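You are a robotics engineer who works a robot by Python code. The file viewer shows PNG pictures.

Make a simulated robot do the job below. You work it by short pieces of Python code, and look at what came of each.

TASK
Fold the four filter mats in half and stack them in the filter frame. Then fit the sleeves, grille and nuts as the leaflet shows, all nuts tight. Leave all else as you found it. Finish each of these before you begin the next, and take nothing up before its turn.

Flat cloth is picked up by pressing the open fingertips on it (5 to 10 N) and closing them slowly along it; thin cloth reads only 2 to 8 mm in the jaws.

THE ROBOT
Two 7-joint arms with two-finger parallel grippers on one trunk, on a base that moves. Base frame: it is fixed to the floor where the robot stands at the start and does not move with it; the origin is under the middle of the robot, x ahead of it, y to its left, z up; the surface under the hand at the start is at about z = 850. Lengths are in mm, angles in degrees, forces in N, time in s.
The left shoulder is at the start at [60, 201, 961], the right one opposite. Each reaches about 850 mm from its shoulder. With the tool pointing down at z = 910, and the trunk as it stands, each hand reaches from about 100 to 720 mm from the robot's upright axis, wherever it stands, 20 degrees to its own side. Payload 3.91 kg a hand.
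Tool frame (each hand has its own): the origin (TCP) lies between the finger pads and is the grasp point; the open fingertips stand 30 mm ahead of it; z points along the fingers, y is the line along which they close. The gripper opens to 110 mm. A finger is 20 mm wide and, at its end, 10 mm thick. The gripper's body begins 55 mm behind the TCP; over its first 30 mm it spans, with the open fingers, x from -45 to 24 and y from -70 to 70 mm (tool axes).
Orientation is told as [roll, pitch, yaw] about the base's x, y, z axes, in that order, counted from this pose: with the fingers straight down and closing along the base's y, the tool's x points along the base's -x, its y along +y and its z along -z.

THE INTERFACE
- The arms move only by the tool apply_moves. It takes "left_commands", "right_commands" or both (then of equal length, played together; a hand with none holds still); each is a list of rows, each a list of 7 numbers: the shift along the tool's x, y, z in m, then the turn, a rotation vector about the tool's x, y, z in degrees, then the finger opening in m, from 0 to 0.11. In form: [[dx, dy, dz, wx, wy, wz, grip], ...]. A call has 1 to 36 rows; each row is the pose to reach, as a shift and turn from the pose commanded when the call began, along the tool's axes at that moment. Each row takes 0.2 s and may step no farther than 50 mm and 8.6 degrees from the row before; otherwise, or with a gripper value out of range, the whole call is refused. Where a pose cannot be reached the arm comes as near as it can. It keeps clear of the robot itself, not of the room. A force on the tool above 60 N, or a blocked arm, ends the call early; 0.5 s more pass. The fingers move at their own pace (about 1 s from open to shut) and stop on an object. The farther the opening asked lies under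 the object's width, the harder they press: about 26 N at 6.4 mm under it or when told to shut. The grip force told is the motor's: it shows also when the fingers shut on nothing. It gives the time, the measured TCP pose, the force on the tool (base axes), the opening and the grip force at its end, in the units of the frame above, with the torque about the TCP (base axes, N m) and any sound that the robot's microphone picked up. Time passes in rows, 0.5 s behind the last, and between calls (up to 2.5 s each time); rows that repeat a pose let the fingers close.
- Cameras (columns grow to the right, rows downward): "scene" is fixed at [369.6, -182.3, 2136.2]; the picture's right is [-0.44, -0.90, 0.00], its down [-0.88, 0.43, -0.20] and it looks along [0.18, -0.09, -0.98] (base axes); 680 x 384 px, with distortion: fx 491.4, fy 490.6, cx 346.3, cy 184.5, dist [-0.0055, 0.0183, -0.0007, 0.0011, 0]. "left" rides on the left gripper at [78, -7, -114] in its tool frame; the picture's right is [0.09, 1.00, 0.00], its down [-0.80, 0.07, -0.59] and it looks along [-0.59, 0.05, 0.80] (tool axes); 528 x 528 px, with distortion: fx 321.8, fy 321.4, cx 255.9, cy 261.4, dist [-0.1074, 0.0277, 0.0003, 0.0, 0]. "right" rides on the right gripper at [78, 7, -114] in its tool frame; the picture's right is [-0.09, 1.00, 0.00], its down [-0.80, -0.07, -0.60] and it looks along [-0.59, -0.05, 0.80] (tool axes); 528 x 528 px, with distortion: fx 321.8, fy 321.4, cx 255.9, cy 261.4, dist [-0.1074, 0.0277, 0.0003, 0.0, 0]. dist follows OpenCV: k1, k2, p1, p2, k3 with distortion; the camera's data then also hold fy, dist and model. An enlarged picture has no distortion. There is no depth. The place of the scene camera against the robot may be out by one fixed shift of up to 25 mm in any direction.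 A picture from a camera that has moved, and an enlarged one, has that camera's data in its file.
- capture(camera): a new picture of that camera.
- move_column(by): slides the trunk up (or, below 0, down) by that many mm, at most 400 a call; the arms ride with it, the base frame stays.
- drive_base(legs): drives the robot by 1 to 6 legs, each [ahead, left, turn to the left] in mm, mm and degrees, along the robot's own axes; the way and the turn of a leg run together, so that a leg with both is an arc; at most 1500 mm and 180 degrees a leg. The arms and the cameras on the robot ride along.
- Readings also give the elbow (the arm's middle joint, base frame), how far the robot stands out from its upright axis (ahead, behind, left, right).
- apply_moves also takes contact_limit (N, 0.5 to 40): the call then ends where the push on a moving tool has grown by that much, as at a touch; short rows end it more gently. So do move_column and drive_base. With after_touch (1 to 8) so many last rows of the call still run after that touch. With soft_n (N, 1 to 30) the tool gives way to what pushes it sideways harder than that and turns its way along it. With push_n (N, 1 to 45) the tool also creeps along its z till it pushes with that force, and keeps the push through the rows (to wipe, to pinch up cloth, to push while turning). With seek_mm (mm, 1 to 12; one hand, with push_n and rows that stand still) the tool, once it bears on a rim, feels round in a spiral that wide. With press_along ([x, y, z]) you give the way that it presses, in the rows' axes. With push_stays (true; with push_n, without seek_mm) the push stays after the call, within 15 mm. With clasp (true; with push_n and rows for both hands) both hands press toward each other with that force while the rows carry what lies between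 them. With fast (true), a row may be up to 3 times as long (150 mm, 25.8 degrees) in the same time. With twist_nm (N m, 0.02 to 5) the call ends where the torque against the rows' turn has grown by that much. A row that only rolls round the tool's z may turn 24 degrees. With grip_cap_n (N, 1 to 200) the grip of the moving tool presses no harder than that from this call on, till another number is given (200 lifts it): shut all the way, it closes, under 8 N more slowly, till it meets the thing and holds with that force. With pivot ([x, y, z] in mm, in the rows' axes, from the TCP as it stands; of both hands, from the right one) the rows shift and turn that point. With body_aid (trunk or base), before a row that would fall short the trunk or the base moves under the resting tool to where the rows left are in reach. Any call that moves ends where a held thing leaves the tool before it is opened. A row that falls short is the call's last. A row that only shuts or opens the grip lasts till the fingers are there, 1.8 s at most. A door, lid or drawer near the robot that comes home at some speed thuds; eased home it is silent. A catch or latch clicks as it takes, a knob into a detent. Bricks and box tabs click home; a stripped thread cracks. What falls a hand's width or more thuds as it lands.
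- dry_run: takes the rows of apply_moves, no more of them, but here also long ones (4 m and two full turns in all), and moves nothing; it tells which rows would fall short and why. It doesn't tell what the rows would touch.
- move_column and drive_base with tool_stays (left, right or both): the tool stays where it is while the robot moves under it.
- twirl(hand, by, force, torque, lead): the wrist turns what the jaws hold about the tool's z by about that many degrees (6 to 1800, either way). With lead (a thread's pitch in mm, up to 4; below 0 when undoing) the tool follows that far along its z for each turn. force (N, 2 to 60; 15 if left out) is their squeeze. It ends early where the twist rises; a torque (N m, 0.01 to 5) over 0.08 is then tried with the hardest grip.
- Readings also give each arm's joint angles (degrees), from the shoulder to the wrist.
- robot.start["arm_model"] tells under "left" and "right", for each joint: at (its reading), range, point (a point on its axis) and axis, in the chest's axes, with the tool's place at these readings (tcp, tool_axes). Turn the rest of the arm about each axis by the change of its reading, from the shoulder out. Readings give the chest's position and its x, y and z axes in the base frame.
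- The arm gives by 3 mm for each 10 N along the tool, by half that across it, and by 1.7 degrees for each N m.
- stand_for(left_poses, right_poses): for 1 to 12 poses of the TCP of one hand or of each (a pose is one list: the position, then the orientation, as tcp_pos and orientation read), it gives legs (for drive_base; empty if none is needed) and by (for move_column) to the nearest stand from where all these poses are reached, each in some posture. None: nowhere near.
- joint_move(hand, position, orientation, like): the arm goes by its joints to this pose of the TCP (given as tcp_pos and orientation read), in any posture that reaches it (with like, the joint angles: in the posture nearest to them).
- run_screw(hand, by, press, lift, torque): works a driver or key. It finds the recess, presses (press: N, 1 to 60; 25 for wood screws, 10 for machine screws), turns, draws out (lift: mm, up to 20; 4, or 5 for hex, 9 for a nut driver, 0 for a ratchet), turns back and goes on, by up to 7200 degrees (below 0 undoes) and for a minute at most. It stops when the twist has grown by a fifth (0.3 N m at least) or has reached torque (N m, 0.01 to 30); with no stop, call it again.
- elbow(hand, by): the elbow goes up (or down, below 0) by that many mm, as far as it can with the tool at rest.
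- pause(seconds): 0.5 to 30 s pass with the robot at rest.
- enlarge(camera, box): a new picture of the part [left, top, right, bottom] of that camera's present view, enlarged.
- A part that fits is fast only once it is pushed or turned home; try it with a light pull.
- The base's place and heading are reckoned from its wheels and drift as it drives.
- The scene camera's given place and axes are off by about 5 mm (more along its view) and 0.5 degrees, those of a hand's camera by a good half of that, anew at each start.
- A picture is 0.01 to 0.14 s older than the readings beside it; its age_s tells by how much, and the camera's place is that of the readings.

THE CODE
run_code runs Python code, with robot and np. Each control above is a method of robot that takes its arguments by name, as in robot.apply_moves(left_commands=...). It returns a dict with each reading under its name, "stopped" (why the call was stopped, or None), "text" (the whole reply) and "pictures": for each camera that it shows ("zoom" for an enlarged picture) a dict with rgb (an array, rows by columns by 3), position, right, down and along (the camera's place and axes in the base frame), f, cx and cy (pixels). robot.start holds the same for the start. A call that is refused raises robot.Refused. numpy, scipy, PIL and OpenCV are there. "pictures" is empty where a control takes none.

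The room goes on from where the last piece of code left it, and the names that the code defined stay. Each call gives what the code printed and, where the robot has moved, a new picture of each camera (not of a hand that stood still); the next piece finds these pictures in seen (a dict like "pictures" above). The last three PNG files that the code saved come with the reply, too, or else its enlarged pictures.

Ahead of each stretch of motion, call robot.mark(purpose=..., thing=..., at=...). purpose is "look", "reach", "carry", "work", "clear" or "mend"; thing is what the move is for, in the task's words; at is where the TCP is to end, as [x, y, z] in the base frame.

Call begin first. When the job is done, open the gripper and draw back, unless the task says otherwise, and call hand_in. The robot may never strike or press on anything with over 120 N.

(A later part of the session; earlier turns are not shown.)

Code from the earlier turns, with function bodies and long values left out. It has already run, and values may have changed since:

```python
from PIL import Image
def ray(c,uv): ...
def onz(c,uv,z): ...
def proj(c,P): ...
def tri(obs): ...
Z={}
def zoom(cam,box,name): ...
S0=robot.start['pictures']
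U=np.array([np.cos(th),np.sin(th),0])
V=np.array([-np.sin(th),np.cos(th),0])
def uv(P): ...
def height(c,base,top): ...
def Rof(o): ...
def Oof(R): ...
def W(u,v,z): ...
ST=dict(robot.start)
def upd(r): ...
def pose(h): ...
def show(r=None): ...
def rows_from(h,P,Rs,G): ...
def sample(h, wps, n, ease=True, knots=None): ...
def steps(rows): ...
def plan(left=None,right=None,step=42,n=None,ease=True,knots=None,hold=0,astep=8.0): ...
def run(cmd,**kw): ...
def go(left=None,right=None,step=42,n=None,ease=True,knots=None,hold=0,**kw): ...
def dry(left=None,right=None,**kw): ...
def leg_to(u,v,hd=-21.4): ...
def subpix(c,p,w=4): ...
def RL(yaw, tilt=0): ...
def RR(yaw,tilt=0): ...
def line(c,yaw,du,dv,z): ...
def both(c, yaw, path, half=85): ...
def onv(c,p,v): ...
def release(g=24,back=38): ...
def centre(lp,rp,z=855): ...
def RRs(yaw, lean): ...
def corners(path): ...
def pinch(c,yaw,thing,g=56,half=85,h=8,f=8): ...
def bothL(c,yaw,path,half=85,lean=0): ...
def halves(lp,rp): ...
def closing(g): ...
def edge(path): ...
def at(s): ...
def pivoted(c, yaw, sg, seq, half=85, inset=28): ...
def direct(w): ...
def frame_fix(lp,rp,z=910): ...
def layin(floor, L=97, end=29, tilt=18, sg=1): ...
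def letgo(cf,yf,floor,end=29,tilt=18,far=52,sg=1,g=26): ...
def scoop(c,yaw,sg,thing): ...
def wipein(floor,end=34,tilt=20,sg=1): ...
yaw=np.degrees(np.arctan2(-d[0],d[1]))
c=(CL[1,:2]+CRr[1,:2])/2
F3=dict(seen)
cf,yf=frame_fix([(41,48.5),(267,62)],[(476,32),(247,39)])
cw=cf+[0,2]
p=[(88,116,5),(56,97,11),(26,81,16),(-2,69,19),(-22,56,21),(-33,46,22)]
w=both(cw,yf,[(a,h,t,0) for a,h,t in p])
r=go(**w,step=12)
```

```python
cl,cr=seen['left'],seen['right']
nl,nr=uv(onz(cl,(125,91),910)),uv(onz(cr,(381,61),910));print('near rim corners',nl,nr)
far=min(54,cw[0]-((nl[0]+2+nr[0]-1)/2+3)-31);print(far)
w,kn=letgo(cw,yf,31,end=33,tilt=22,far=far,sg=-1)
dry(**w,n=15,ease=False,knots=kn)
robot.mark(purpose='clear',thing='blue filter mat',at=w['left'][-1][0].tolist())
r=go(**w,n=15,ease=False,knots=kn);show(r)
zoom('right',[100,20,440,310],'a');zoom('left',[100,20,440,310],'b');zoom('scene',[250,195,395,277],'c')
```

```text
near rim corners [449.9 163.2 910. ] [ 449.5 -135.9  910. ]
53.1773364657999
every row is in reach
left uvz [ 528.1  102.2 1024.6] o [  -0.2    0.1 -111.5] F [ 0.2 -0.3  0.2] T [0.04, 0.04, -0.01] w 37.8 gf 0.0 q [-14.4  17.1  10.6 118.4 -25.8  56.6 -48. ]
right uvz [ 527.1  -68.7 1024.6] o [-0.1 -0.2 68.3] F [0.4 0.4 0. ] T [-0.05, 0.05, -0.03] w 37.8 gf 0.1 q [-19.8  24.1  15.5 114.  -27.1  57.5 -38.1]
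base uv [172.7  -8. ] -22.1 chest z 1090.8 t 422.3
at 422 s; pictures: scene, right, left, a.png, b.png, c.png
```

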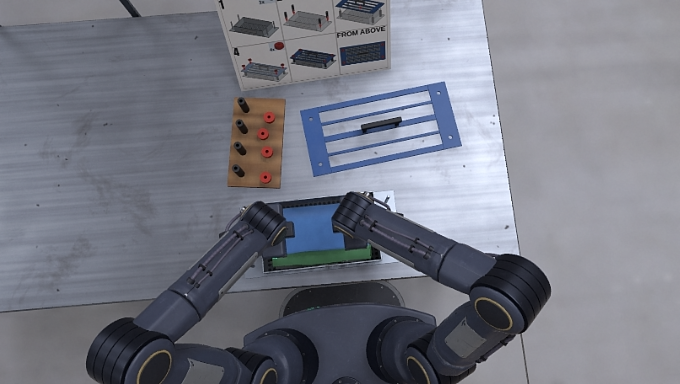

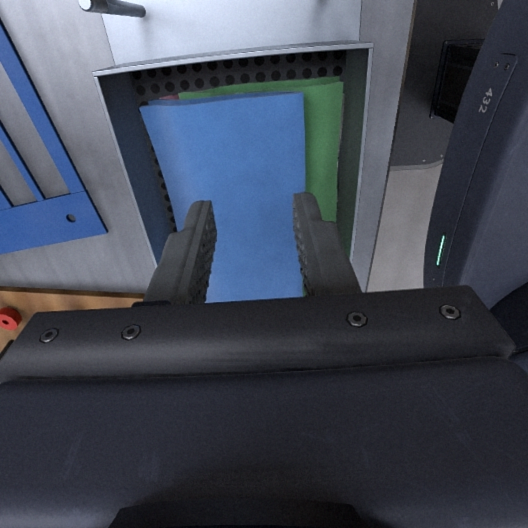

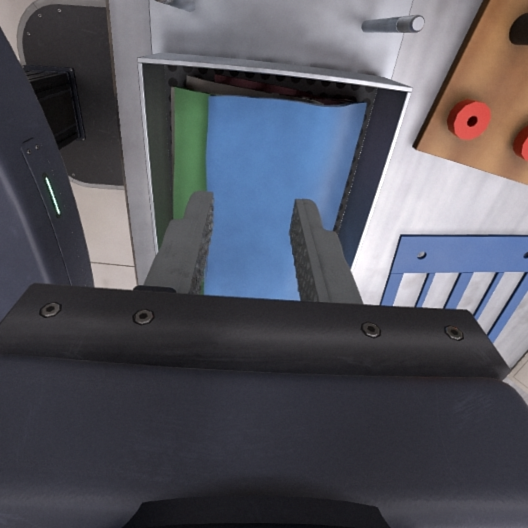

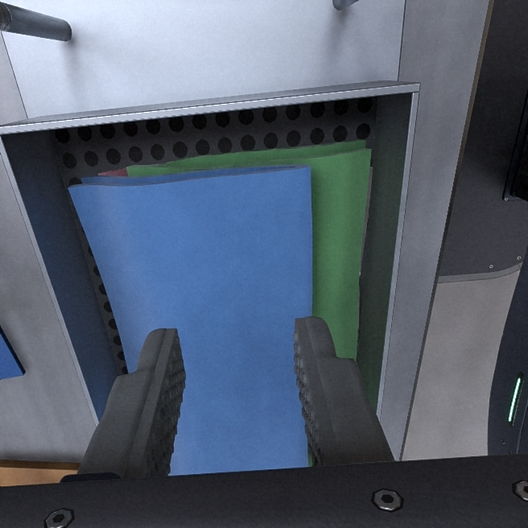

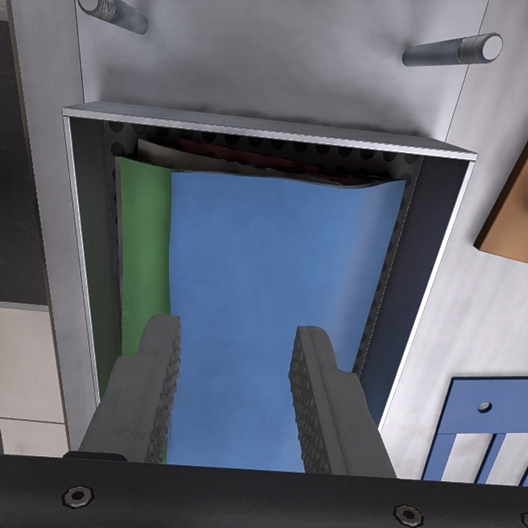

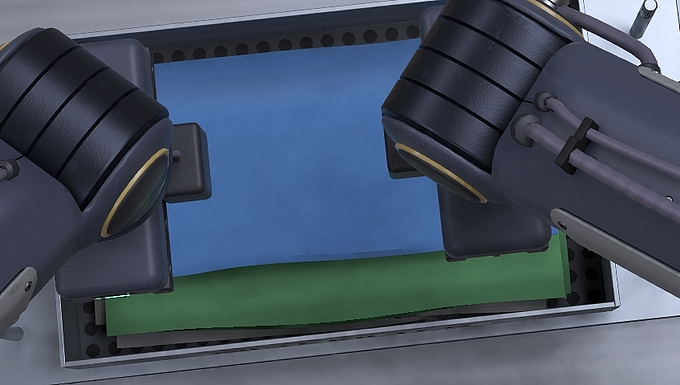

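```python
F4=dict(seen);cl,cr=seen['left'],seen['right']
print('blue crease/free L',uv(onz(cl,[(209,96),(367,102)],892)).ravel(),'R',uv(onz(cr,[(304,93),(139,106)],892)).ravel())
print('green free L',uv(onz(cl,(171,87),880)),'R',uv(onz(cr,(342,81),880)))
zp=zoom('scene',[215,88,305,192],'parts');zg=zoom('scene',[295,72,475,182],'grille')
l3=F3['left']
for n,ps,pl in[('sleeve1',None,(404,17)),('sleeve2',None,(472,44)),('nut1',None,(340,98)),('nut2',None,(406,119)),('nut3',None,(456,119)),('nut4',None,(486,146))]:
    print(n,[uv(onz(l3,pl,z)) for z in ((920,930) if 'sl' in n else (873,))])
zoom('left',[415,70,528,183],'a')
```

```text
blue crease/free L [491.5 141.8 892.  604.  148.5 892. ] R [ 489.9 -107.5  892.   607.9 -111.1  892. ]
green free L [461.9 144.3 880. ] R [ 460.7 -111.8  880. ]
sleeve1 [array([720.4, 210.5, 920. ]), array([716.6, 209.6, 930. ])]
sleeve2 [array([778.8, 201.7, 920. ]), array([772.9, 201.1, 930. ])]
nut1 [array([698.6, 143.8, 873. ])]
nut2 [array([768.2, 133.6, 873. ])]
nut3 [array([819.2, 140.9, 873. ])]
nut4 [array([864.1, 120. , 873. ])]
at 422 s; pictures: parts.png, grille.png, a.png
```

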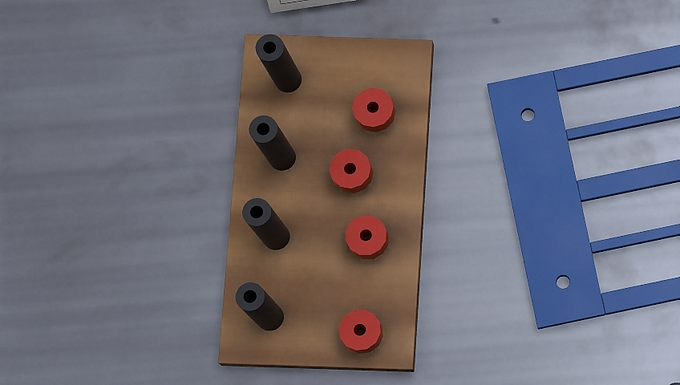

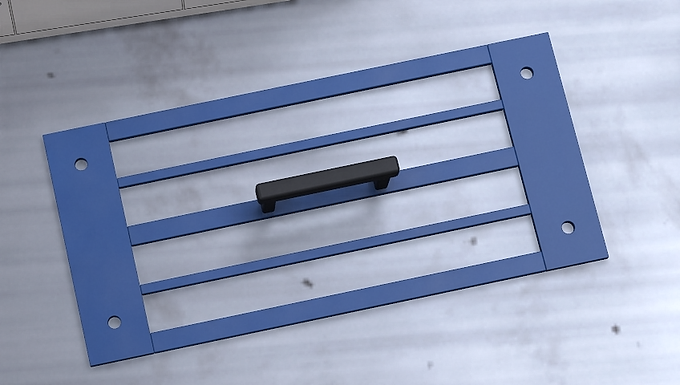

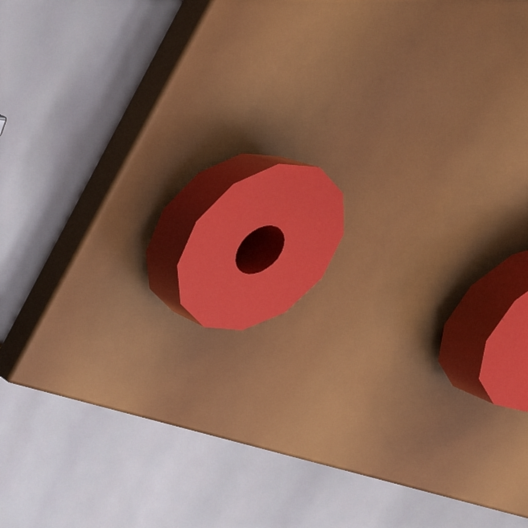

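```python
tops=[(250,296),(256.5,211.5),(263,129),(269.5,47)];bases=[(269.5,317),(276,236),(282,157),(288,78)]
for t,b in zip(tops,bases):
    B=onz(zp,b,861);T=height(zp,B,t);print('sleeve',uv(B),uv(T))
px=np.linalg.norm(onz(zp,(250,296),924)-onz(zp,(251,296),924));print('mm/px',px,'OD',27.5*px,'ID',12.5*px)
for p in[(360,329.5),(366,235),(350,168.5),(373,107)]: print('nut',uv(onz(zp,p,873)))
px=np.linalg.norm(onz(zp,(360,329),873)-onz(zp,(361,329),873));print('nut OD',42*px,'ID',12.5*px)
H=uv(onz(zg,[(114,322),(81,164),(526.5,73),(568,227.5)],855));print('holes',H,np.linalg.norm(H[0]-H[1]),np.linalg.norm(H[1]-H[2]),H.mean(0))
d=H[0]+H[1]-H[2]-H[3];print('grille yaw',np.degrees(np.arctan2(-d[0],d[1])))
print('corners',uv(onz(zg,[(90,366),(42,135),(548,32),(608,258)],855)))
px=np.linalg.norm(onz(zg,(114,322),855)-onz(zg,(115,322),855));print('hole d',13.5*px)
C=W(*H.mean(0));print('handle top',uv(height(zg,C,(327,173.5))),'ends',uv(onz(zg,[(256,189),(398,160)],890)))
print('leaflet foot',uv(onz(S0['scene'],[(240,92),(391,70)],851)))
print('nut1 tri',tri([(Z['a'],(260,250)),(l3,(340,98))]))
```

```text
sleeve [721.6 220.8 861. ] [721.8 220.6 925.5]
sleeve [781.6 213.6 861. ] [781.5 213.8 925.5]
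sleeve [841.2 206.8 861. ] [841.1 207.  925.2]
sleeve [901.9 199.8 861. ] [901.7 200.2 924.2]
mm/px 0.6863802887461552 OD 18.87545794051927 ID 8.57975360932694
nut [704.2 154.5 873. ]
nut [773.5 146.7 873. ]
nut [824.3 155.7 873. ]
nut [869.7 136.6 873. ]
nut OD 29.92948831829829 ID 8.907585809017348
holes [[ 731.7    8.7  855. ]
 [ 860.9   25.2  855. ]
 [ 907.  -331.6  855. ]
 [ 777.8 -348.4  855. ]] 130.210019767071 359.75018916362274 [ 819.3 -161.5  855. ]
grille yaw 7.350094982188685
corners [[ 698.8   29.5  855. ]
 [ 887.3   54.1  855. ]
 [ 939.9 -352.8  855. ]
 [ 750.8 -376.2  855. ]]
hole d 10.373147412056447
handle top [ 819.6 -160.6  907.6] ends [[ 817.7 -107.5  890. ]
 [ 831.7 -217.4  890. ]]
leaflet foot [[ 956.9  215.8  851. ]
 [ 987.  -208.5  851. ]]
nut1 tri (array([ 701.4, -120.1,  879.5]), [0.4654418139381482, 0.4654418139384148])
at 422 s; pictures: none, as the robot has not moved
```

```python
robot.mark(purpose='reach',thing='sleeve',at=W(716,210,933).tolist())
r=upd(robot.drive_base(legs=[leg_to(199,-4)]))
w=dict(left=[(W(715,208,1000),RL(0),34)],right=[(W(590,-420,1060),RR(-35),40)])
dry(**w,step=36)
r=go(**w,step=36);show(r)
zoom('left',[180,60,340,220],'a')
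```

```text
every row is in reach
left uvz [714.5 207.5 999.5] o [   0.1   -0.1 -111.3] F [ 0.  -0.1  0.2] T [0.0, 0.0, 0.0] w 34.8 gf 0.1 q [  0.8  34.    5.9  88.6 -26.6  61.5 -72.1]
right uvz [ 589.7 -420.3 1059.6] o [-0.1 -0.3 33.5] F [ 0.4  0.3 -0.1] T [-0.01, 0.06, -0.03] w 37.8 gf 0.1 q [ 16.7   9.9  -7.4  98.2 -18.6  64.6 -71.9]
base uv [202.5  -9.1] -21.6 chest z 1090.8 t 426.7
at 427 s; pictures: scene, right, left, a.png
```

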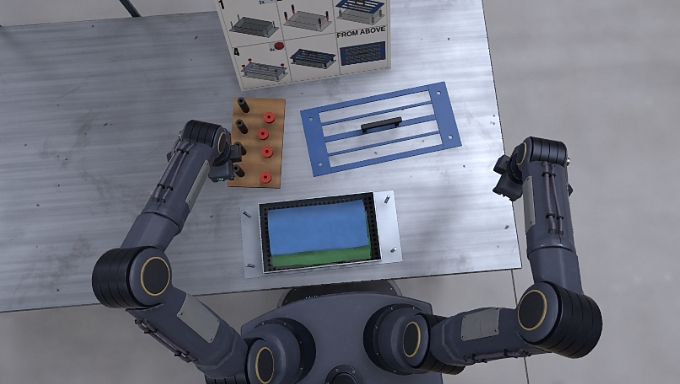

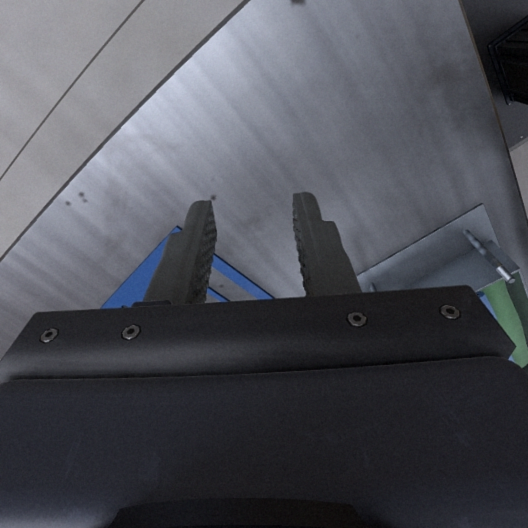

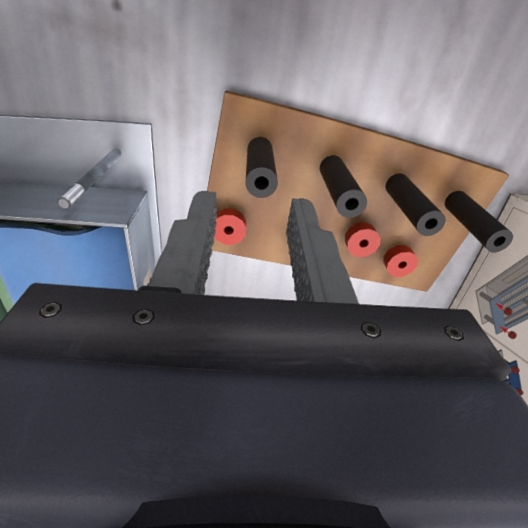

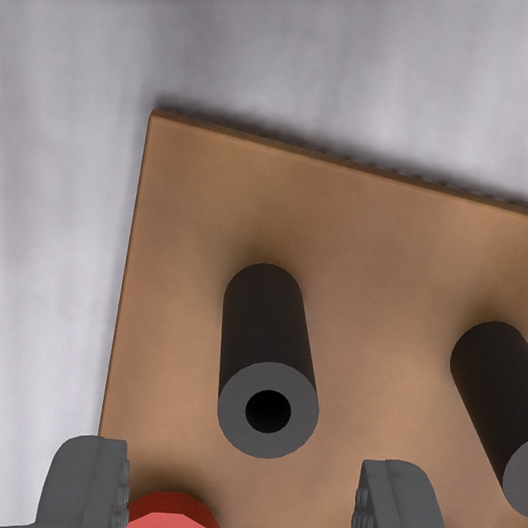

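```python
from scipy.optimize import least_squares,minimize
from scipy.ndimage import map_coordinates,gaussian_filter
from PIL import ImageDraw
def zoom_at(cam,P,size=88,name=None):
    c=robot.capture(camera=cam)['pictures'][cam];p=proj(c,P)
    x=int(np.clip(p[0]-size/2,0,528-size));y=int(np.clip(p[1]-size/2,0,528-size))
    return robot.enlarge(camera=cam,box=[x,y,x+size,y+size])['pictures']['zoom']
def fitc(z,P,r,sign=0,rng=5,arc=None,chan=None,free_r=True):
    img=z['rgb'].astype(float);g=img.mean(2) if chan is None else img@np.array(chan,float)
    g=gaussian_filter(g,1.2);a=np.radians(np.arange(0,360,5.) if arc is None else np.arange(arc[0],arc[1],5.))
    D=np.outer(np.cos(a),U)+np.outer(np.sin(a),V)
    def pj(Q):
        Q=Q-z['position'];w=Q@z['along'];return z['cy']+z['f']*(Q@z['down'])/w,z['cx']+z['f']*(Q@z['right'])/w
    def sc(x,e=0.3):
        C=P+x[0]*U+x[1]*V;rr=x[2] if free_r else r
        d=map_coordinates(g,pj(C+(rr+e)*D),order=1,mode='nearest')-map_coordinates(g,pj(C+(rr-e)*D),order=1,mode='nearest')
        d=np.abs(d) if sign==0 else sign*d
        return -np.mean(np.sign(d)*np.sqrt(np.abs(d)))
    best=min(((sc((i,j,r),0.6),i,j) for i in np.arange(-rng,rng+.1,.5) for j in np.arange(-rng,rng+.1,.5)))
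    x0=np.array([best[1],best[2],r]);o=minimize(sc,x0,method='Nelder-Mead',options=dict(initial_simplex=np.vstack([x0,x0+np.eye(3)*0.3]),xatol=.005,fatol=1e-4))
    C=P+o.x[0]*U+o.x[1]*V;rr=o.x[2] if free_r else r
    im=Image.fromarray(z['rgb']);dr=ImageDraw.Draw(im)
    for y_,x_ in zip(*pj(C+rr*D[::2])): dr.ellipse([x_-1,y_-1,x_+1,y_+1],fill=(0,255,0))
    return C,rr,-o.fun,im
def sheet(ims,name):
    n=len(ims);cols=min(n,4);rows=(n+cols-1)//cols;S=Image.new('RGB',(cols*264,rows*264))
    for i,im in enumerate(ims): S.paste(im.resize((264,264)),(i%cols*264,i//cols*264))
    S.save(name+'.png')
OBS=[]
def see(cam,key,P,r,**kw):
    z=zoom_at(cam,P);C,rr,s,im=fitc(z,P,r,**kw)
    p,R=pose(cam);OBS.append(dict(cam=cam,key=key,c={k:v for k,v in z.items() if k!='rgb'},px=proj(z,C),r=rr,C=C,tcp=p,R=R))
    print(key,np.round(uv(C),2).tolist(),'r %.2f s %.1f'%(rr,s));return C,im
cl=seen['left'];ims=[]
for k,p in [('S1',(262,182)),('S2',(352,203)),('S3',(431,222)),('S4',(499,240))]:
    C,im=see('left',k,onz(cl,p,925),4.5,sign=1,rng=3);ims.append(im)
C,im=see('left','LF',onz(cl,(64,203),946),3.8,sign=-1,rng=3);ims.append(im)
for k,p in [('N1',(229,229)),('N3',(364,243)),('N4',(401,264))]:
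    C,im=see('left',k,onz(cl,p,873),4.5,sign=1,rng=3);ims.append(im)
sheet(ims,'a')
zf=zoom('left',[180,170,330,320],'b')
p,R=pose('left');w_=ST['left_grip_width']
im=Image.fromarray(zf['rgb']);dr=ImageDraw.Draw(im)
for s in(-1,1):
    for q in[(10,s*w_/2,30),(-10,s*w_/2,30),(10,s*(w_/2+10),30),(10,s*w_/2,10),(-10,s*w_/2,10),(10,s*w_/2,0)]:
        x,y=proj(zf,p+R@np.array(q));dr.ellipse([x-2,y-2,x+2,y+2],fill=(255,255,0))
im.save('b.png')
```

```text
S1 [718.56, 207.97, 925.0] r 4.54 s 7.9
S2 [778.57, 199.09, 925.0] r 4.53 s 8.3
S3 [838.44, 190.18, 925.0] r 4.52 s 7.7
S4 [898.14, 181.32, 925.0] r 4.51 s 7.2
LF [601.9, 195.3, 946.0] r 3.00 s 6.7
N1 [697.47, 140.3, 873.0] r 4.36 s 9.4
N3 [819.52, 137.5, 873.0] r 4.36 s 8.7
N4 [864.58, 116.91, 873.0] r 4.34 s 8.7
at 427 s; pictures: a.png, b.png
```

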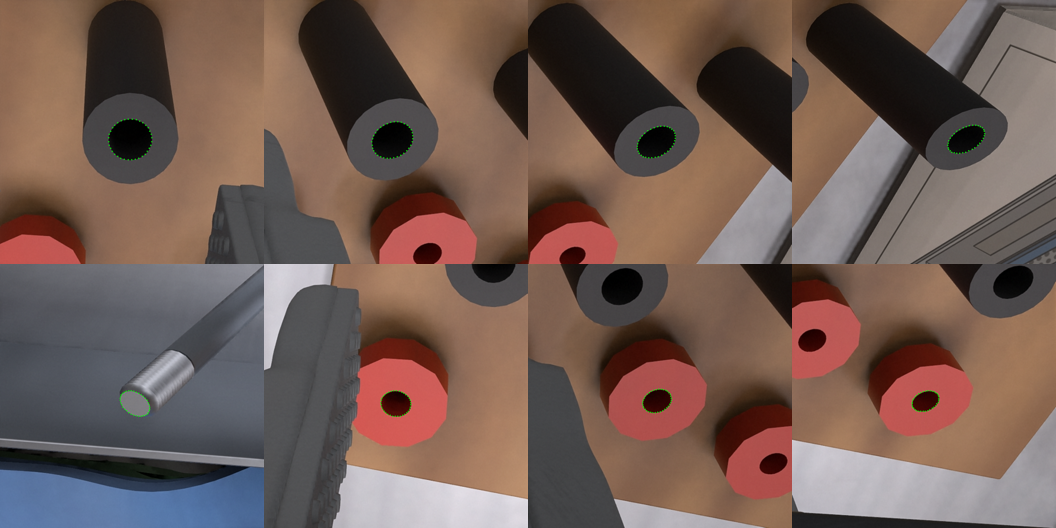

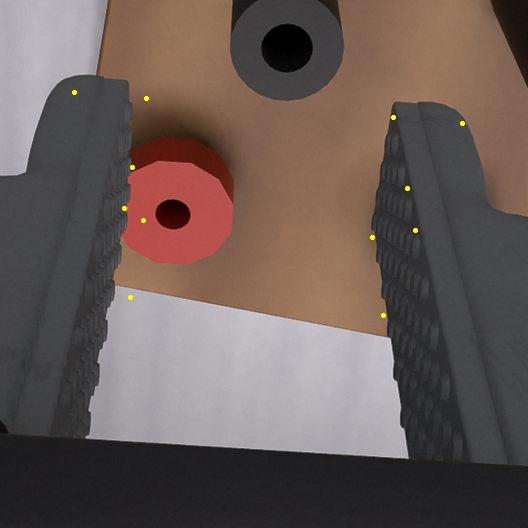

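```python
def corr(h,target,R,g,tol=0.35,n=2,pt=0):
    # one small correcting step, if needed, for the point pt along the tool's z
    p,Rn=pose(h);e=(target+pt*R[:,2])-(p+pt*Rn[:,2])
    if np.linalg.norm(e[:2])<tol: return None
    return run({h+'_commands':[list(Rn.T@e/1000)+[0,0,0,g/1000]]*n})
T=W(719.9,206.2,927)
robot.mark(purpose='reach',thing='sleeve',at=T.tolist())
r=go(left=[(T+[0,0,42],RL(0),34),(T,RL(0),34)],step=22,hold=1);show(r)
C,im=see('left','S1',W(718.5,208,925),4.5,sign=1,rng=3);ims=[im]
for k,P in [('S2',W(778.5,199,925)),('N1',W(697.5,140.3,873))]:
    C,im=see('left',k,P,4.5,sign=1,rng=3);ims.append(im)
sheet(ims,'a')
for k in('S1','S2','N1'):
    o=[(x['c'],x['px']) for x in OBS if x['key']==k];P,e=tri(o);print(k,uv(P),np.round(e,2))
```

```text
left uvz [720.2 206.8 927.1] o [   0.     0.  -111.3] F [ 0.1  0.  -0.1] T [-0.01, 0.02, 0.0] w 34.8 gf 0.0 q [  2.4  41.7   3.9  90.2 -29.2  52.  -70.4]
right uvz [ 589.9 -420.5 1059.8] o [-0.1 -0.2 33.6] F [ 0.4  0.2 -0.1] T [-0.01, 0.06, -0.02] w 37.8 gf 0.1 q [ 16.6   9.8  -7.4  98.2 -18.6  64.6 -71.9]
base uv [202.5  -9.1] -21.6 chest z 1090.8 t 427.9
S1 [718.85, 207.05, 925.0] r 4.56 s 6.6
S2 [779.3, 198.14, 925.0] r 4.56 s 8.6
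N1 [697.53, 138.67, 873.0] r 4.41 s 9.8
S1 [718.5 209.4 928.5] [0.2 0.2]
S2 [777.3 200.7 928.5] [0. 0.]
N1 [697.9 143.8 878.8] [0.2 0.2]
at 428 s; pictures: scene, left, a.png
```

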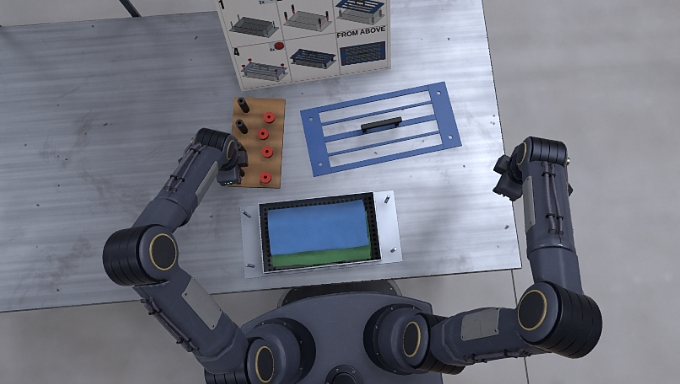

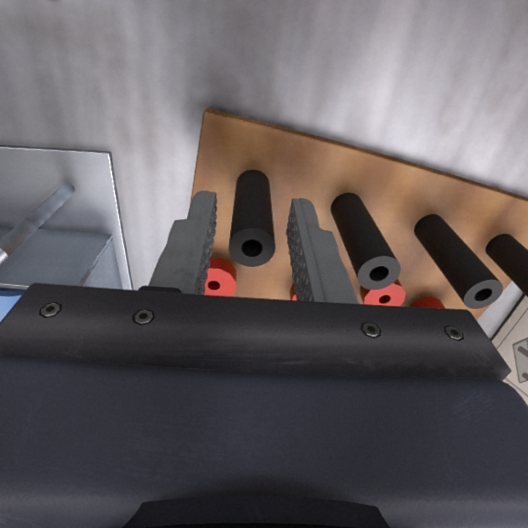

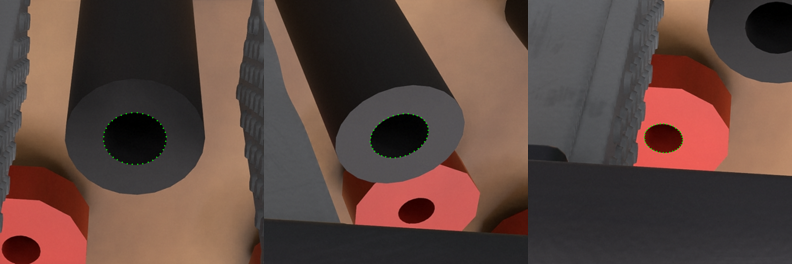

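```python
def grip(h,g,n=1,**kw): return run({h+'_commands':[[0,0,0,0,0,0,g/1000]]*n},**kw)
r=grip('left',8,2);show(r)
STUD={'LF':W(602.5,194.5,947)}
robot.mark(purpose='carry',thing='sleeve',at=(STUD['LF']+[0,0,-27]).tolist())
top=STUD['LF']+W(1.2,-2,0)+[0,0,64+40]
r=go(left=[(T+[0,0,45],RL(0),8),(W(690,203,1030),RL(0),8),(top,RL(0),8)],step=28,hold=1);show(r)
p,R=pose('left')
C,im=see('left','H',p+R@[2,-1.2,0],4.5,sign=1,rng=3);ims=[im];print('top in tool',R.T@(C-p))
C,im=see('left','LF',STUD['LF'],3.0,sign=-1,rng=3);ims.append(im)
sheet(ims,'a');zoom('left',[200,120,310,280],'b')
o=[(x['c'],x['px']) for x in OBS if x['key']=='LF'];P,e=tri(o);print(uv(P),np.round(e,2))
```

```text
left uvz [720.  206.7 927.6] o [  -0.1    0.  -111.3] F [-0.1  0.  -0.1] T [0.0, -0.01, 0.0] w 18.9 gf 25.6 q [  2.4  41.7   3.9  90.2 -29.2  52.2 -70.4]
right uvz [ 589.8 -420.5 1059.9] o [-0.1 -0.2 33.6] F [ 0.4  0.1 -0.1] T [0.01, 0.06, -0.02] w 37.8 gf 0.1 q [ 16.6   9.8  -7.4  98.2 -18.6  64.7 -71.9]
base uv [202.5  -9.1] -21.6 chest z 1090.8 t 428.9
left uvz [ 603.7  192.5 1051. ] o [   0.1    0.  -111.8] F [ 0.2  0.3 -0.1] T [-0.05, 0.03, 0.0] w 18.9 gf 25.7 q [ -2.6  14.8   8.2 108.8 -24.7  62.7 -67.1]
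right uvz [ 589.6 -420.5 1060. ] o [-0.1 -0.2 33.6] F [0.4 0.3 0. ] T [-0.01, 0.07, -0.02] w 37.8 gf 0.0 q [ 16.6   9.9  -7.4  98.1 -18.6  64.7 -71.9]
base uv [202.5  -9.1] -21.6 chest z 1090.8 t 431.3
H [602.37, 194.55, 1051.0] r 4.46 s 6.8
top in tool [ 2.  -1.3 -0. ]
LF [602.35, 196.04, 947.0] r 2.99 s 12.7
[602.4 195.9 946.8] [0.1 0.1]
at 431 s; pictures: scene, left, a.png, b.png
```

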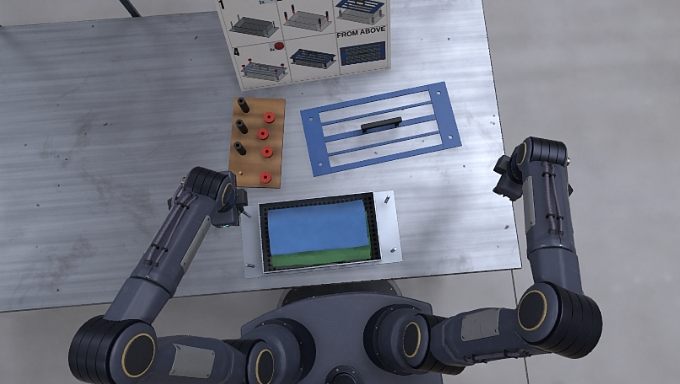

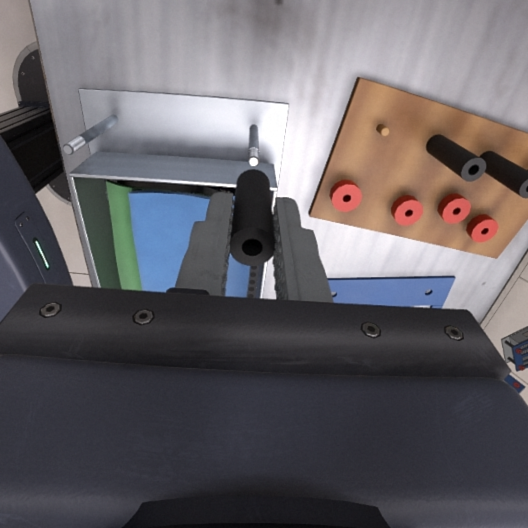

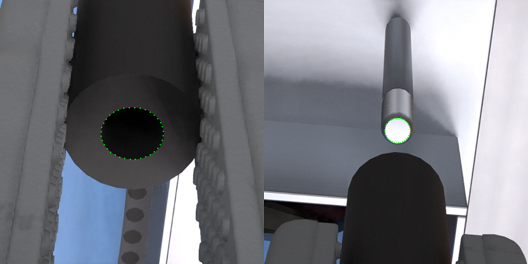

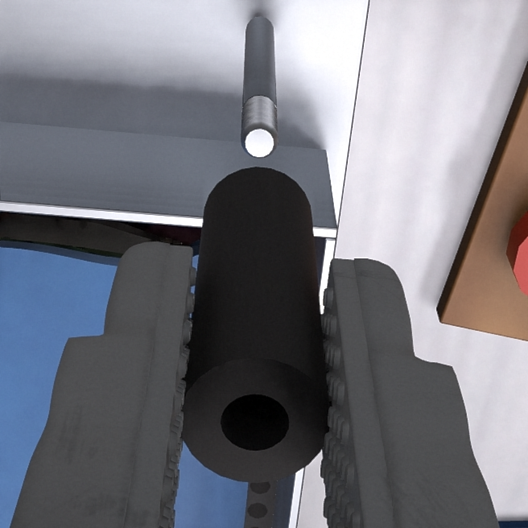

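```python
C,im=see('left','LN',onz(seen['left'],(69,149),947),3.0,sign=-1,rng=3);STUD['LN']=C
STUD['LF']=W(602.38,196.0,947)
def held_bottom(h,L=64,r=10):
    p,R=pose(h);P=p+R@[2,-1.3,L];z=zoom_at(h,P);a0=np.degrees(np.arctan2(R[:,0]@V,R[:,0]@U))
    C,rr,s,im=fitc(z,P,r,sign=1,rng=2,arc=(a0-85,a0+86),free_r=False);t=R.T@(C-p);print('bottom in tool',np.round(t,2).tolist(),round(s,1));return t,im
tb,im2=held_bottom('left');sheet([im,im2],'a')
def put_over(h,P,tb,R,gap): return P+[0,0,gap]-R@tb
T=put_over('left',STUD['LF'],tb,RL(0),5)
r=go(left=[(T,RL(0),8)],step=14,hold=1)
p,R=pose('left');e=uv(STUD['LF']-(p+R@tb));print('err',np.round(e,2).tolist())
def slide(h,dz,lim,g,exy=(0,0),stepmm=5):
    p,R=pose(h);n=int(np.ceil(abs(dz)/stepmm))
    rows=[list(R.T@W(exy[0],exy[1],-dz*k/n)/1000)+[0,0,0,g/1000] for k in range(1,n+1)]
    return run({h+'_commands':rows},contact_limit=lim)
r=slide('left',p[2]-915,8,8,exy=e[:2] if np.linalg.norm(e[:2])>0.4 else (0,0));print(r['text'][:200]);show(r)
```

```text
LN [472.46, 196.92, 947.0] r 2.96 s 6.0
bottom in tool [3.0, -1.53, 64.0] 8.4
err [0.02, -0.31, -4.9]
STOPPED: stopped in row 21 (left hand): the force on the tool changed by as much as was asked; the commanded pose now lies on the row's line, as far along as the tool got
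time: 437.6
left_tcp_pos: [633.1, -40.6, 921.4]
left_orientation: [0.0, 0.1, -111.3]
left_force: [0.7, 0.4, 2.0]
left_wrist_torque: [0.02, -0.02, 0.0]
left_grip_width: 18.9
left_grasp_force: 26.2
left
STOPPED: stopped in row 21 (left hand): the force on the tool changed by as much as was asked; the commanded pose now lies on the row's line, as far along as the tool got
left uvz [604.3 193.2 921.4] o [   0.     0.1 -111.3] F [0.7 0.4 2. ] T [0.02, -0.02, 0.0] w 18.9 gf 26.2 q [ -0.3  29.9   2.4 116.4 -34.5  39.8 -59.6]
right uvz [ 589.8 -420.5 1059.8] o [-0.1 -0.2 33.6] F [0.6 0.2 0.1] T [-0.02, 0.1, -0.02] w 37.8 gf 0.0 q [ 16.6   9.9  -7.4  98.1 -18.6  64.7 -71.9]
base uv [202.5  -9.1] -21.6 chest z 1090.8 t 437.6
at 438 s; pictures: scene, left, a.png
```

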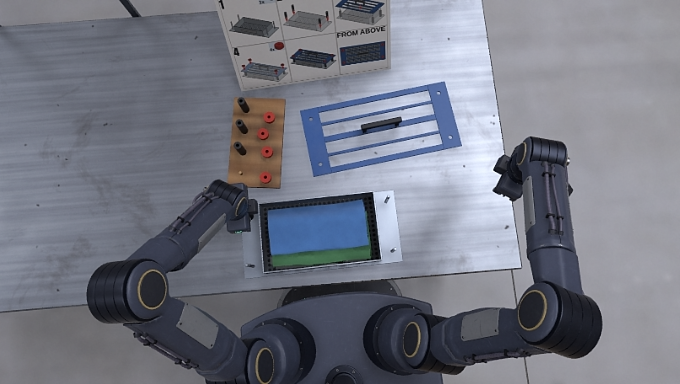

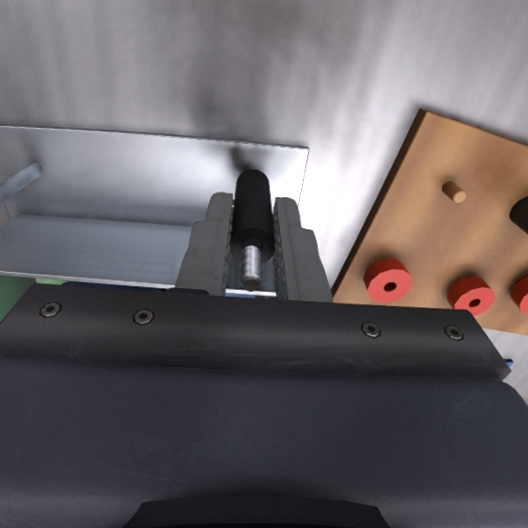

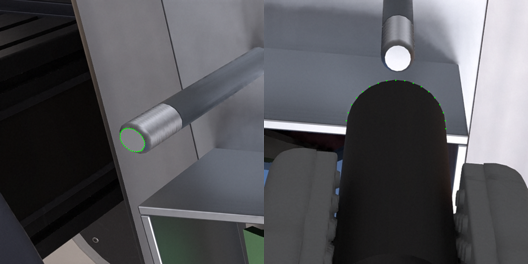

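```python
SL={2:W(778.0,200.0,927),3:W(837.2,191.2,927),4:W(896.3,182.4,927)}
def fetch_sleeve(k,stud,R=None):
    R=RL(0) if R is None else R
    p,Rn=pose('left');T=SL[k]+W(1.3,-2,0)
    robot.mark(purpose='clear',thing='sleeve',at=(p+[0,0,75]).tolist())
    grip('left',34,2)
    robot.mark(purpose='reach',thing='sleeve',at=T.tolist())
    mid=(p+T)/2;mid[2]=1015
    r=go(left=[(p+[0,0,68],Rn,34),(mid,RL(0),34),(T+[0,0,55],RL(0),34),(T,RL(0),34)],step=34,hold=1)
    if r['stopped']: return show(r)
    p,Rn=pose('left');C,im=see('left','S%d'%k,SL[k],4.5,sign=1,rng=3);t=Rn.T@(C-p);print('top in tool',np.round(t,2).tolist())
    if abs(t[0]-2)>2 or abs(t[1]+1.3)>2: print('off centre');return show(r)
    r=grip('left',8,2);print('w',r['left_grip_width'],r['left_grasp_force'])
    top=stud+[0,0,66+40]-R@[2,-1.4,0]
    robot.mark(purpose='carry',thing='sleeve',at=(top-[0,0,131]).tolist())
    mid=T*0.7+top*0.3;mid[2]=1040
    r=go(left=[(T+[0,0,72],RL(0),8),(mid,RL(0),8),(top,R,8)],step=34,hold=1);show(r)
fetch_sleeve(2,STUD['LN'])
C,im=see('left','LN',STUD['LN'],3.0,sign=-1,rng=3)
tb,im2=held_bottom('left',L=66.3);sheet([im,im2],'a')
```

```text
S2 [778.27, 199.57, 927.0] r 4.49 s 6.5
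top in tool [0.91, -1.08, -1.1]
w 18.9 26.1
left uvz [ 473.1  195.2 1052.6] o [   0.     0.1 -111.3] F [ 0.4  0.2 -0.3] T [-0.02, 0.07, -0.01] w 18.9 gf 26.2 q [ -3.8  -6.4  10.3 131.3 -21.   61.8 -64.7]
right uvz [ 589.6 -420.5 1059.9] o [-0.1 -0.2 33.6] F [0.5 0.  0.1] T [0.02, 0.1, -0.04] w 37.8 gf 0.1 q [ 16.6  10.   -7.4  98.  -18.6  64.7 -71.9]
base uv [202.5  -9.1] -21.6 chest z 1090.8 t 446.9
LN [472.21, 196.99, 947.0] r 3.00 s 12.8
bottom in tool [0.91, -1.53, 66.3] 7.8
at 447 s; pictures: scene, left, a.png
```

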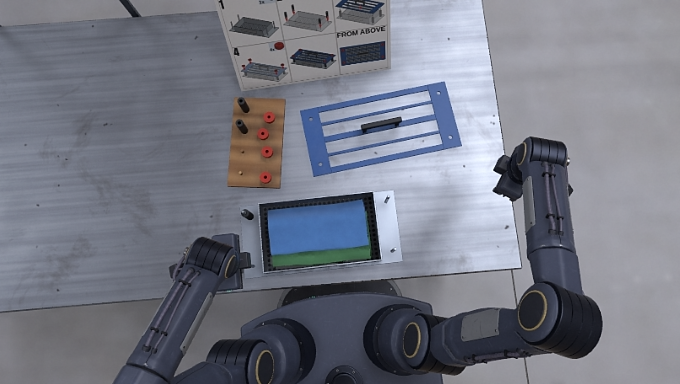

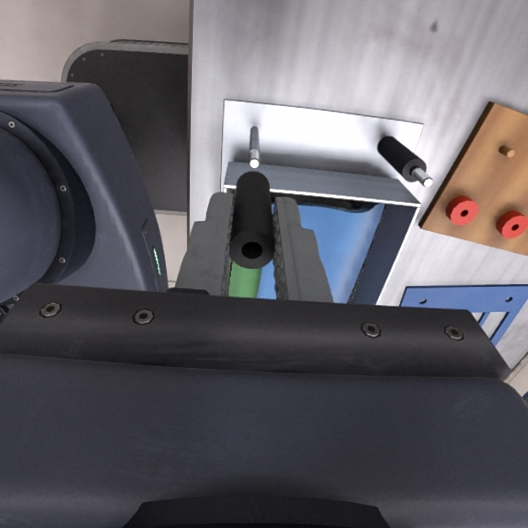

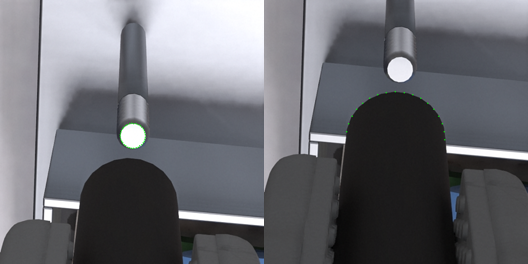

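```python
STUD['LN']=C;STUD['RF']=W(599.6,-164.0,947);STUD['RN']=W(469.4,-163.0,947)
def seat(stud,tb,R=None):
    R=RL(0) if R is None else R
    r=go(left=[(put_over('left',stud,tb,R,5),R,8)],step=14,hold=1)
    p,Rn=pose('left');e=uv(stud-(p+Rn@tb));print('err',np.round(e,2).tolist())
    r=slide('left',p[2]-916,8,8,exy=e[:2] if np.linalg.norm(e[:2])>0.4 else (0,0));show();return r
r=seat(STUD['LN'],np.array([1.3,-1.5,65.2]))
if abs(ST['left_tcp_pos'][2]-920.3)<2:
    fetch_sleeve(3,STUD['RN'])
    C,im=see('left','RN',STUD['RN'],3.0,sign=-1,rng=4)
    tb,im2=held_bottom('left',L=66.3);sheet([im,im2],'a')
```

```text
err [-0.26, -0.1, -5.31]
STOPPED: stopped in row 21 (left hand): the force on the tool changed by as much as was asked; the commanded pose now lies on the row's line, as far along as the tool got
left uvz [474.6 194.6 920. ] o [   0.     0.2 -111.3] F [-0.3  0.8  2. ] T [-0.02, -0.07, 0.0] w 18.9 gf 25.7 q [ -1.3  17.1   2.  141.6 -44.7  30.2 -45.9]
right uvz [ 589.9 -420.5 1059.8] o [-0.1 -0.2 33.6] F [0.4 0.1 0.1] T [0.0, 0.08, -0.03] w 37.8 gf 0.1 q [ 16.6  10.   -7.4  98.  -18.6  64.7 -71.9]
base uv [202.5  -9.1] -21.6 chest z 1090.8 t 453.2
S3 [837.35, 190.55, 927.0] r 4.49 s 6.2
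top in tool [2.59, -1.28, 0.3]
w 18.9 25.8
left uvz [ 469.3 -164.2 1053.8] o [  -0.3   -0.1 -111.4] F [ 0.3  0.  -0.5] T [-0.01, 0.04, -0.01] w 18.9 gf 26.0 q [-50.4  42.2  16.8  93.6 -21.2  65.9 -12.9]
right uvz [ 589.8 -421.  1059.6] o [-0.1 -0.2 33.6] F [0.3 0.2 0. ] T [-0.01, 0.05, -0.03] w 37.8 gf 0.1 q [ 16.6   9.9  -7.4  98.1 -18.7  64.7 -71.8]
base uv [202.5  -9.1] -21.6 chest z 1090.8 t 466.3
RN [469.47, -162.89, 947.0] r 2.98 s 12.4
bottom in tool [3.29, -1.68, 66.3] 11.8
at 466 s; pictures: scene, left, a.png
```

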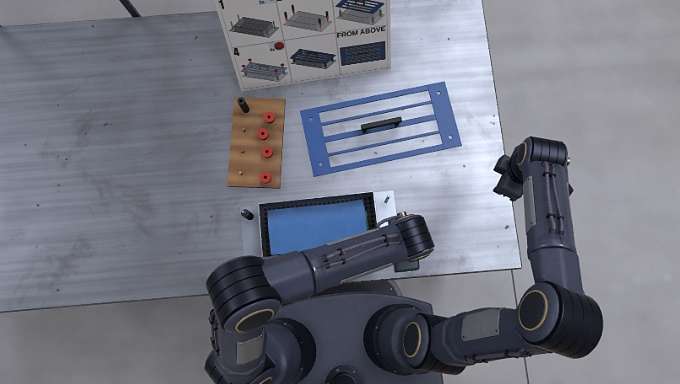

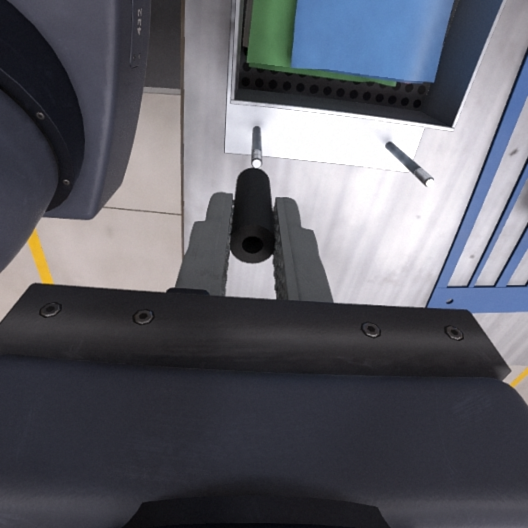

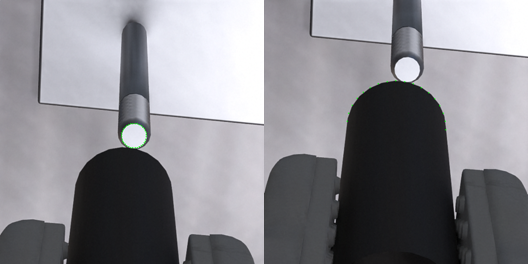

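```python
STUD['RN']=C
C2,im=see('left','RF',STUD['RF'],3.0,sign=-1,rng=3);STUD['RF']=C2
r=seat(STUD['RN'],np.array([3.1,-1.65,66.5]))
if abs(ST['left_tcp_pos'][2]-921.5)<2:
    dry(left=[(SL[4]+W(1.3,-2,55),RL(0),34),(SL[4]+W(1.3,-2,0),RL(0),34)])
    fetch_sleeve(4,STUD['RF'])
    C,im=see('left','RF',STUD['RF'],3.0,sign=-1,rng=4)
    tb,im2=held_bottom('left',L=66.3);sheet([im,im2],'a')
```

```text
RF [598.73, -163.75, 947.0] r 2.95 s 10.1
err [-0.67, -0.47, -4.59]
STOPPED: stopped in row 21 (left hand): the force on the tool changed by as much as was asked; the commanded pose now lies on the row's line, as far along as the tool got
left uvz [ 471.5 -166.2  921.7] o [   0.1   -0.1 -111.4] F [ 0.1 -0.8 -0.6] T [-0.04, 0.01, 0.0] w 18.9 gf 26.2 q [-50.7  55.5  11.3 100.5 -28.1  45.7  -8. ]
right uvz [ 589.9 -421.3 1059.5] o [-0.1 -0.2 33.6] F [0.3 0.1 0. ] T [0.0, 0.05, -0.04] w 37.8 gf 0.0 q [ 16.6   9.9  -7.4  98.1 -18.7  64.7 -71.8]
base uv [202.5  -9.1] -21.6 chest z 1090.7 t 472.2
every row is in reach
S4 [896.84, 181.79, 927.0] r 4.49 s 6.0
top in tool [2.14, -1.98, 1.3]
w 18.9 25.6
left uvz [ 597.1 -165.6 1051.6] o [   0.     0.  -111.4] F [ 0.1  0.1 -0.6] T [-0.01, 0.02, 0.0] w 18.9 gf 25.8 q [-42.6  51.3  12.1  74.6 -22.9  72.5 -28. ]
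right uvz [ 589.9 -421.1 1059.6] o [-0.1 -0.2 33.6] F [0.3 0.2 0. ] T [0.0, 0.06, -0.04] w 37.8 gf 0.1 q [ 16.6   9.9  -7.4  98.2 -18.7  64.7 -71.8]
base uv [202.5  -9.1] -21.6 chest z 1090.8 t 487.3
RF [599.5, -163.88, 947.0] r 2.98 s 12.8
bottom in tool [3.15, -1.77, 66.3] 13.0
at 487 s; pictures: scene, left, a.png
```

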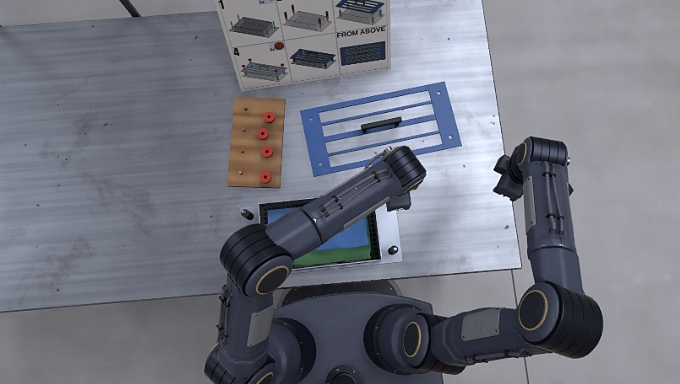

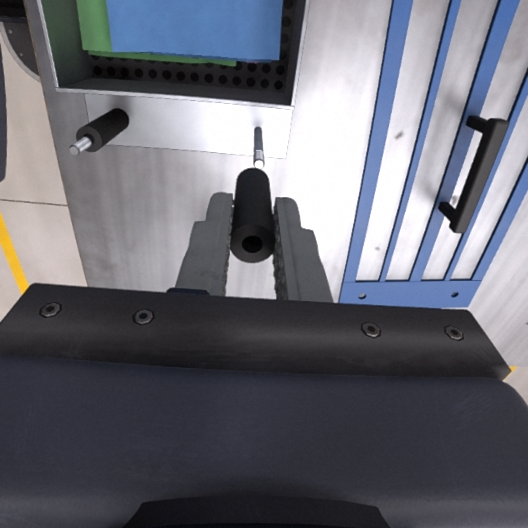

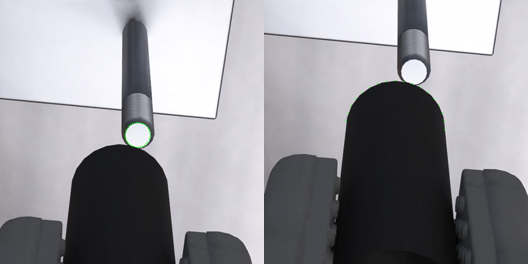

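```python
STUD['RF']=C
zh=zoom('left',[400,95,528,245],'handle');zoom('left',[330,250,490,330],'gh');GL=dict(seen['left'])
r=seat(STUD['RF'],np.array([2.6,-1.7,67.4]))
if abs(ST['left_tcp_pos'][2]-922.3)<2.2:
    p,Rn=pose('left')
    robot.mark(purpose='clear',thing='sleeve',at=W(537,255,1075).tolist())
    grip('left',34,2)
    r=go(left=[(p+[0,0,70],Rn,34),(W(590,-90,1060),RL(0),50),(W(537,255,1075),RL(0),44)],step=38)
    robot.mark(purpose='reach',thing='grille',at=W(815,-168,910).tolist())
    r=go(right=[(W(813,-166,1000),RR(7),44)],step=36,hold=1);show(r)
    zoom('scene',[232,183,412,285],'c')
```

```text
err [-0.8, -0.39, -4.6]
STOPPED: stopped in row 21 (left hand): the force on the tool changed by as much as was asked; the commanded pose now lies on the row's line, as far along as the tool got
left uvz [ 601.5 -166.9  922.4] o [   0.     0.  -111.4] F [-0.1 -0.8 -0.9] T [-0.02, 0.01, -0.01] w 18.9 gf 25.8 q [-40.4  62.2   8.8  80.8 -26.8  55.3 -25.6]
right uvz [ 589.9 -421.2 1059.6] o [-0.1 -0.2 33.6] F [0.3 0.3 0. ] T [-0.02, 0.06, -0.03] w 37.8 gf 0.0 q [ 16.6   9.8  -7.4  98.2 -18.7  64.7 -71.8]
base uv [202.5  -9.1] -21.6 chest z 1090.7 t 493.3
left uvz [ 537.   257.1 1073.7] o [   0.3   -0.1 -111.7] F [-0.1  0.3 -0.6] T [-0.06, -0.01, 0.0] w 44.0 gf 0.0 q [ -3.4  -1.2  -2.2 117.7 -22.2  65.2 -79.5]
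right uvz [ 813.  -165.  1000.3] o [ 0.   0.1 75.7] F [0.2 0.1 0.1] T [0.0, 0.06, -0.04] w 44.0 gf 0.1 q [ -5.2  51.9   6.5  59.9 -26.1  73.4 -79.1]
base uv [202.5  -9.1] -21.6 chest z 1090.8 t 502.3
at 502 s; pictures: scene, right, left, handle.png, gh.png, c.png
```

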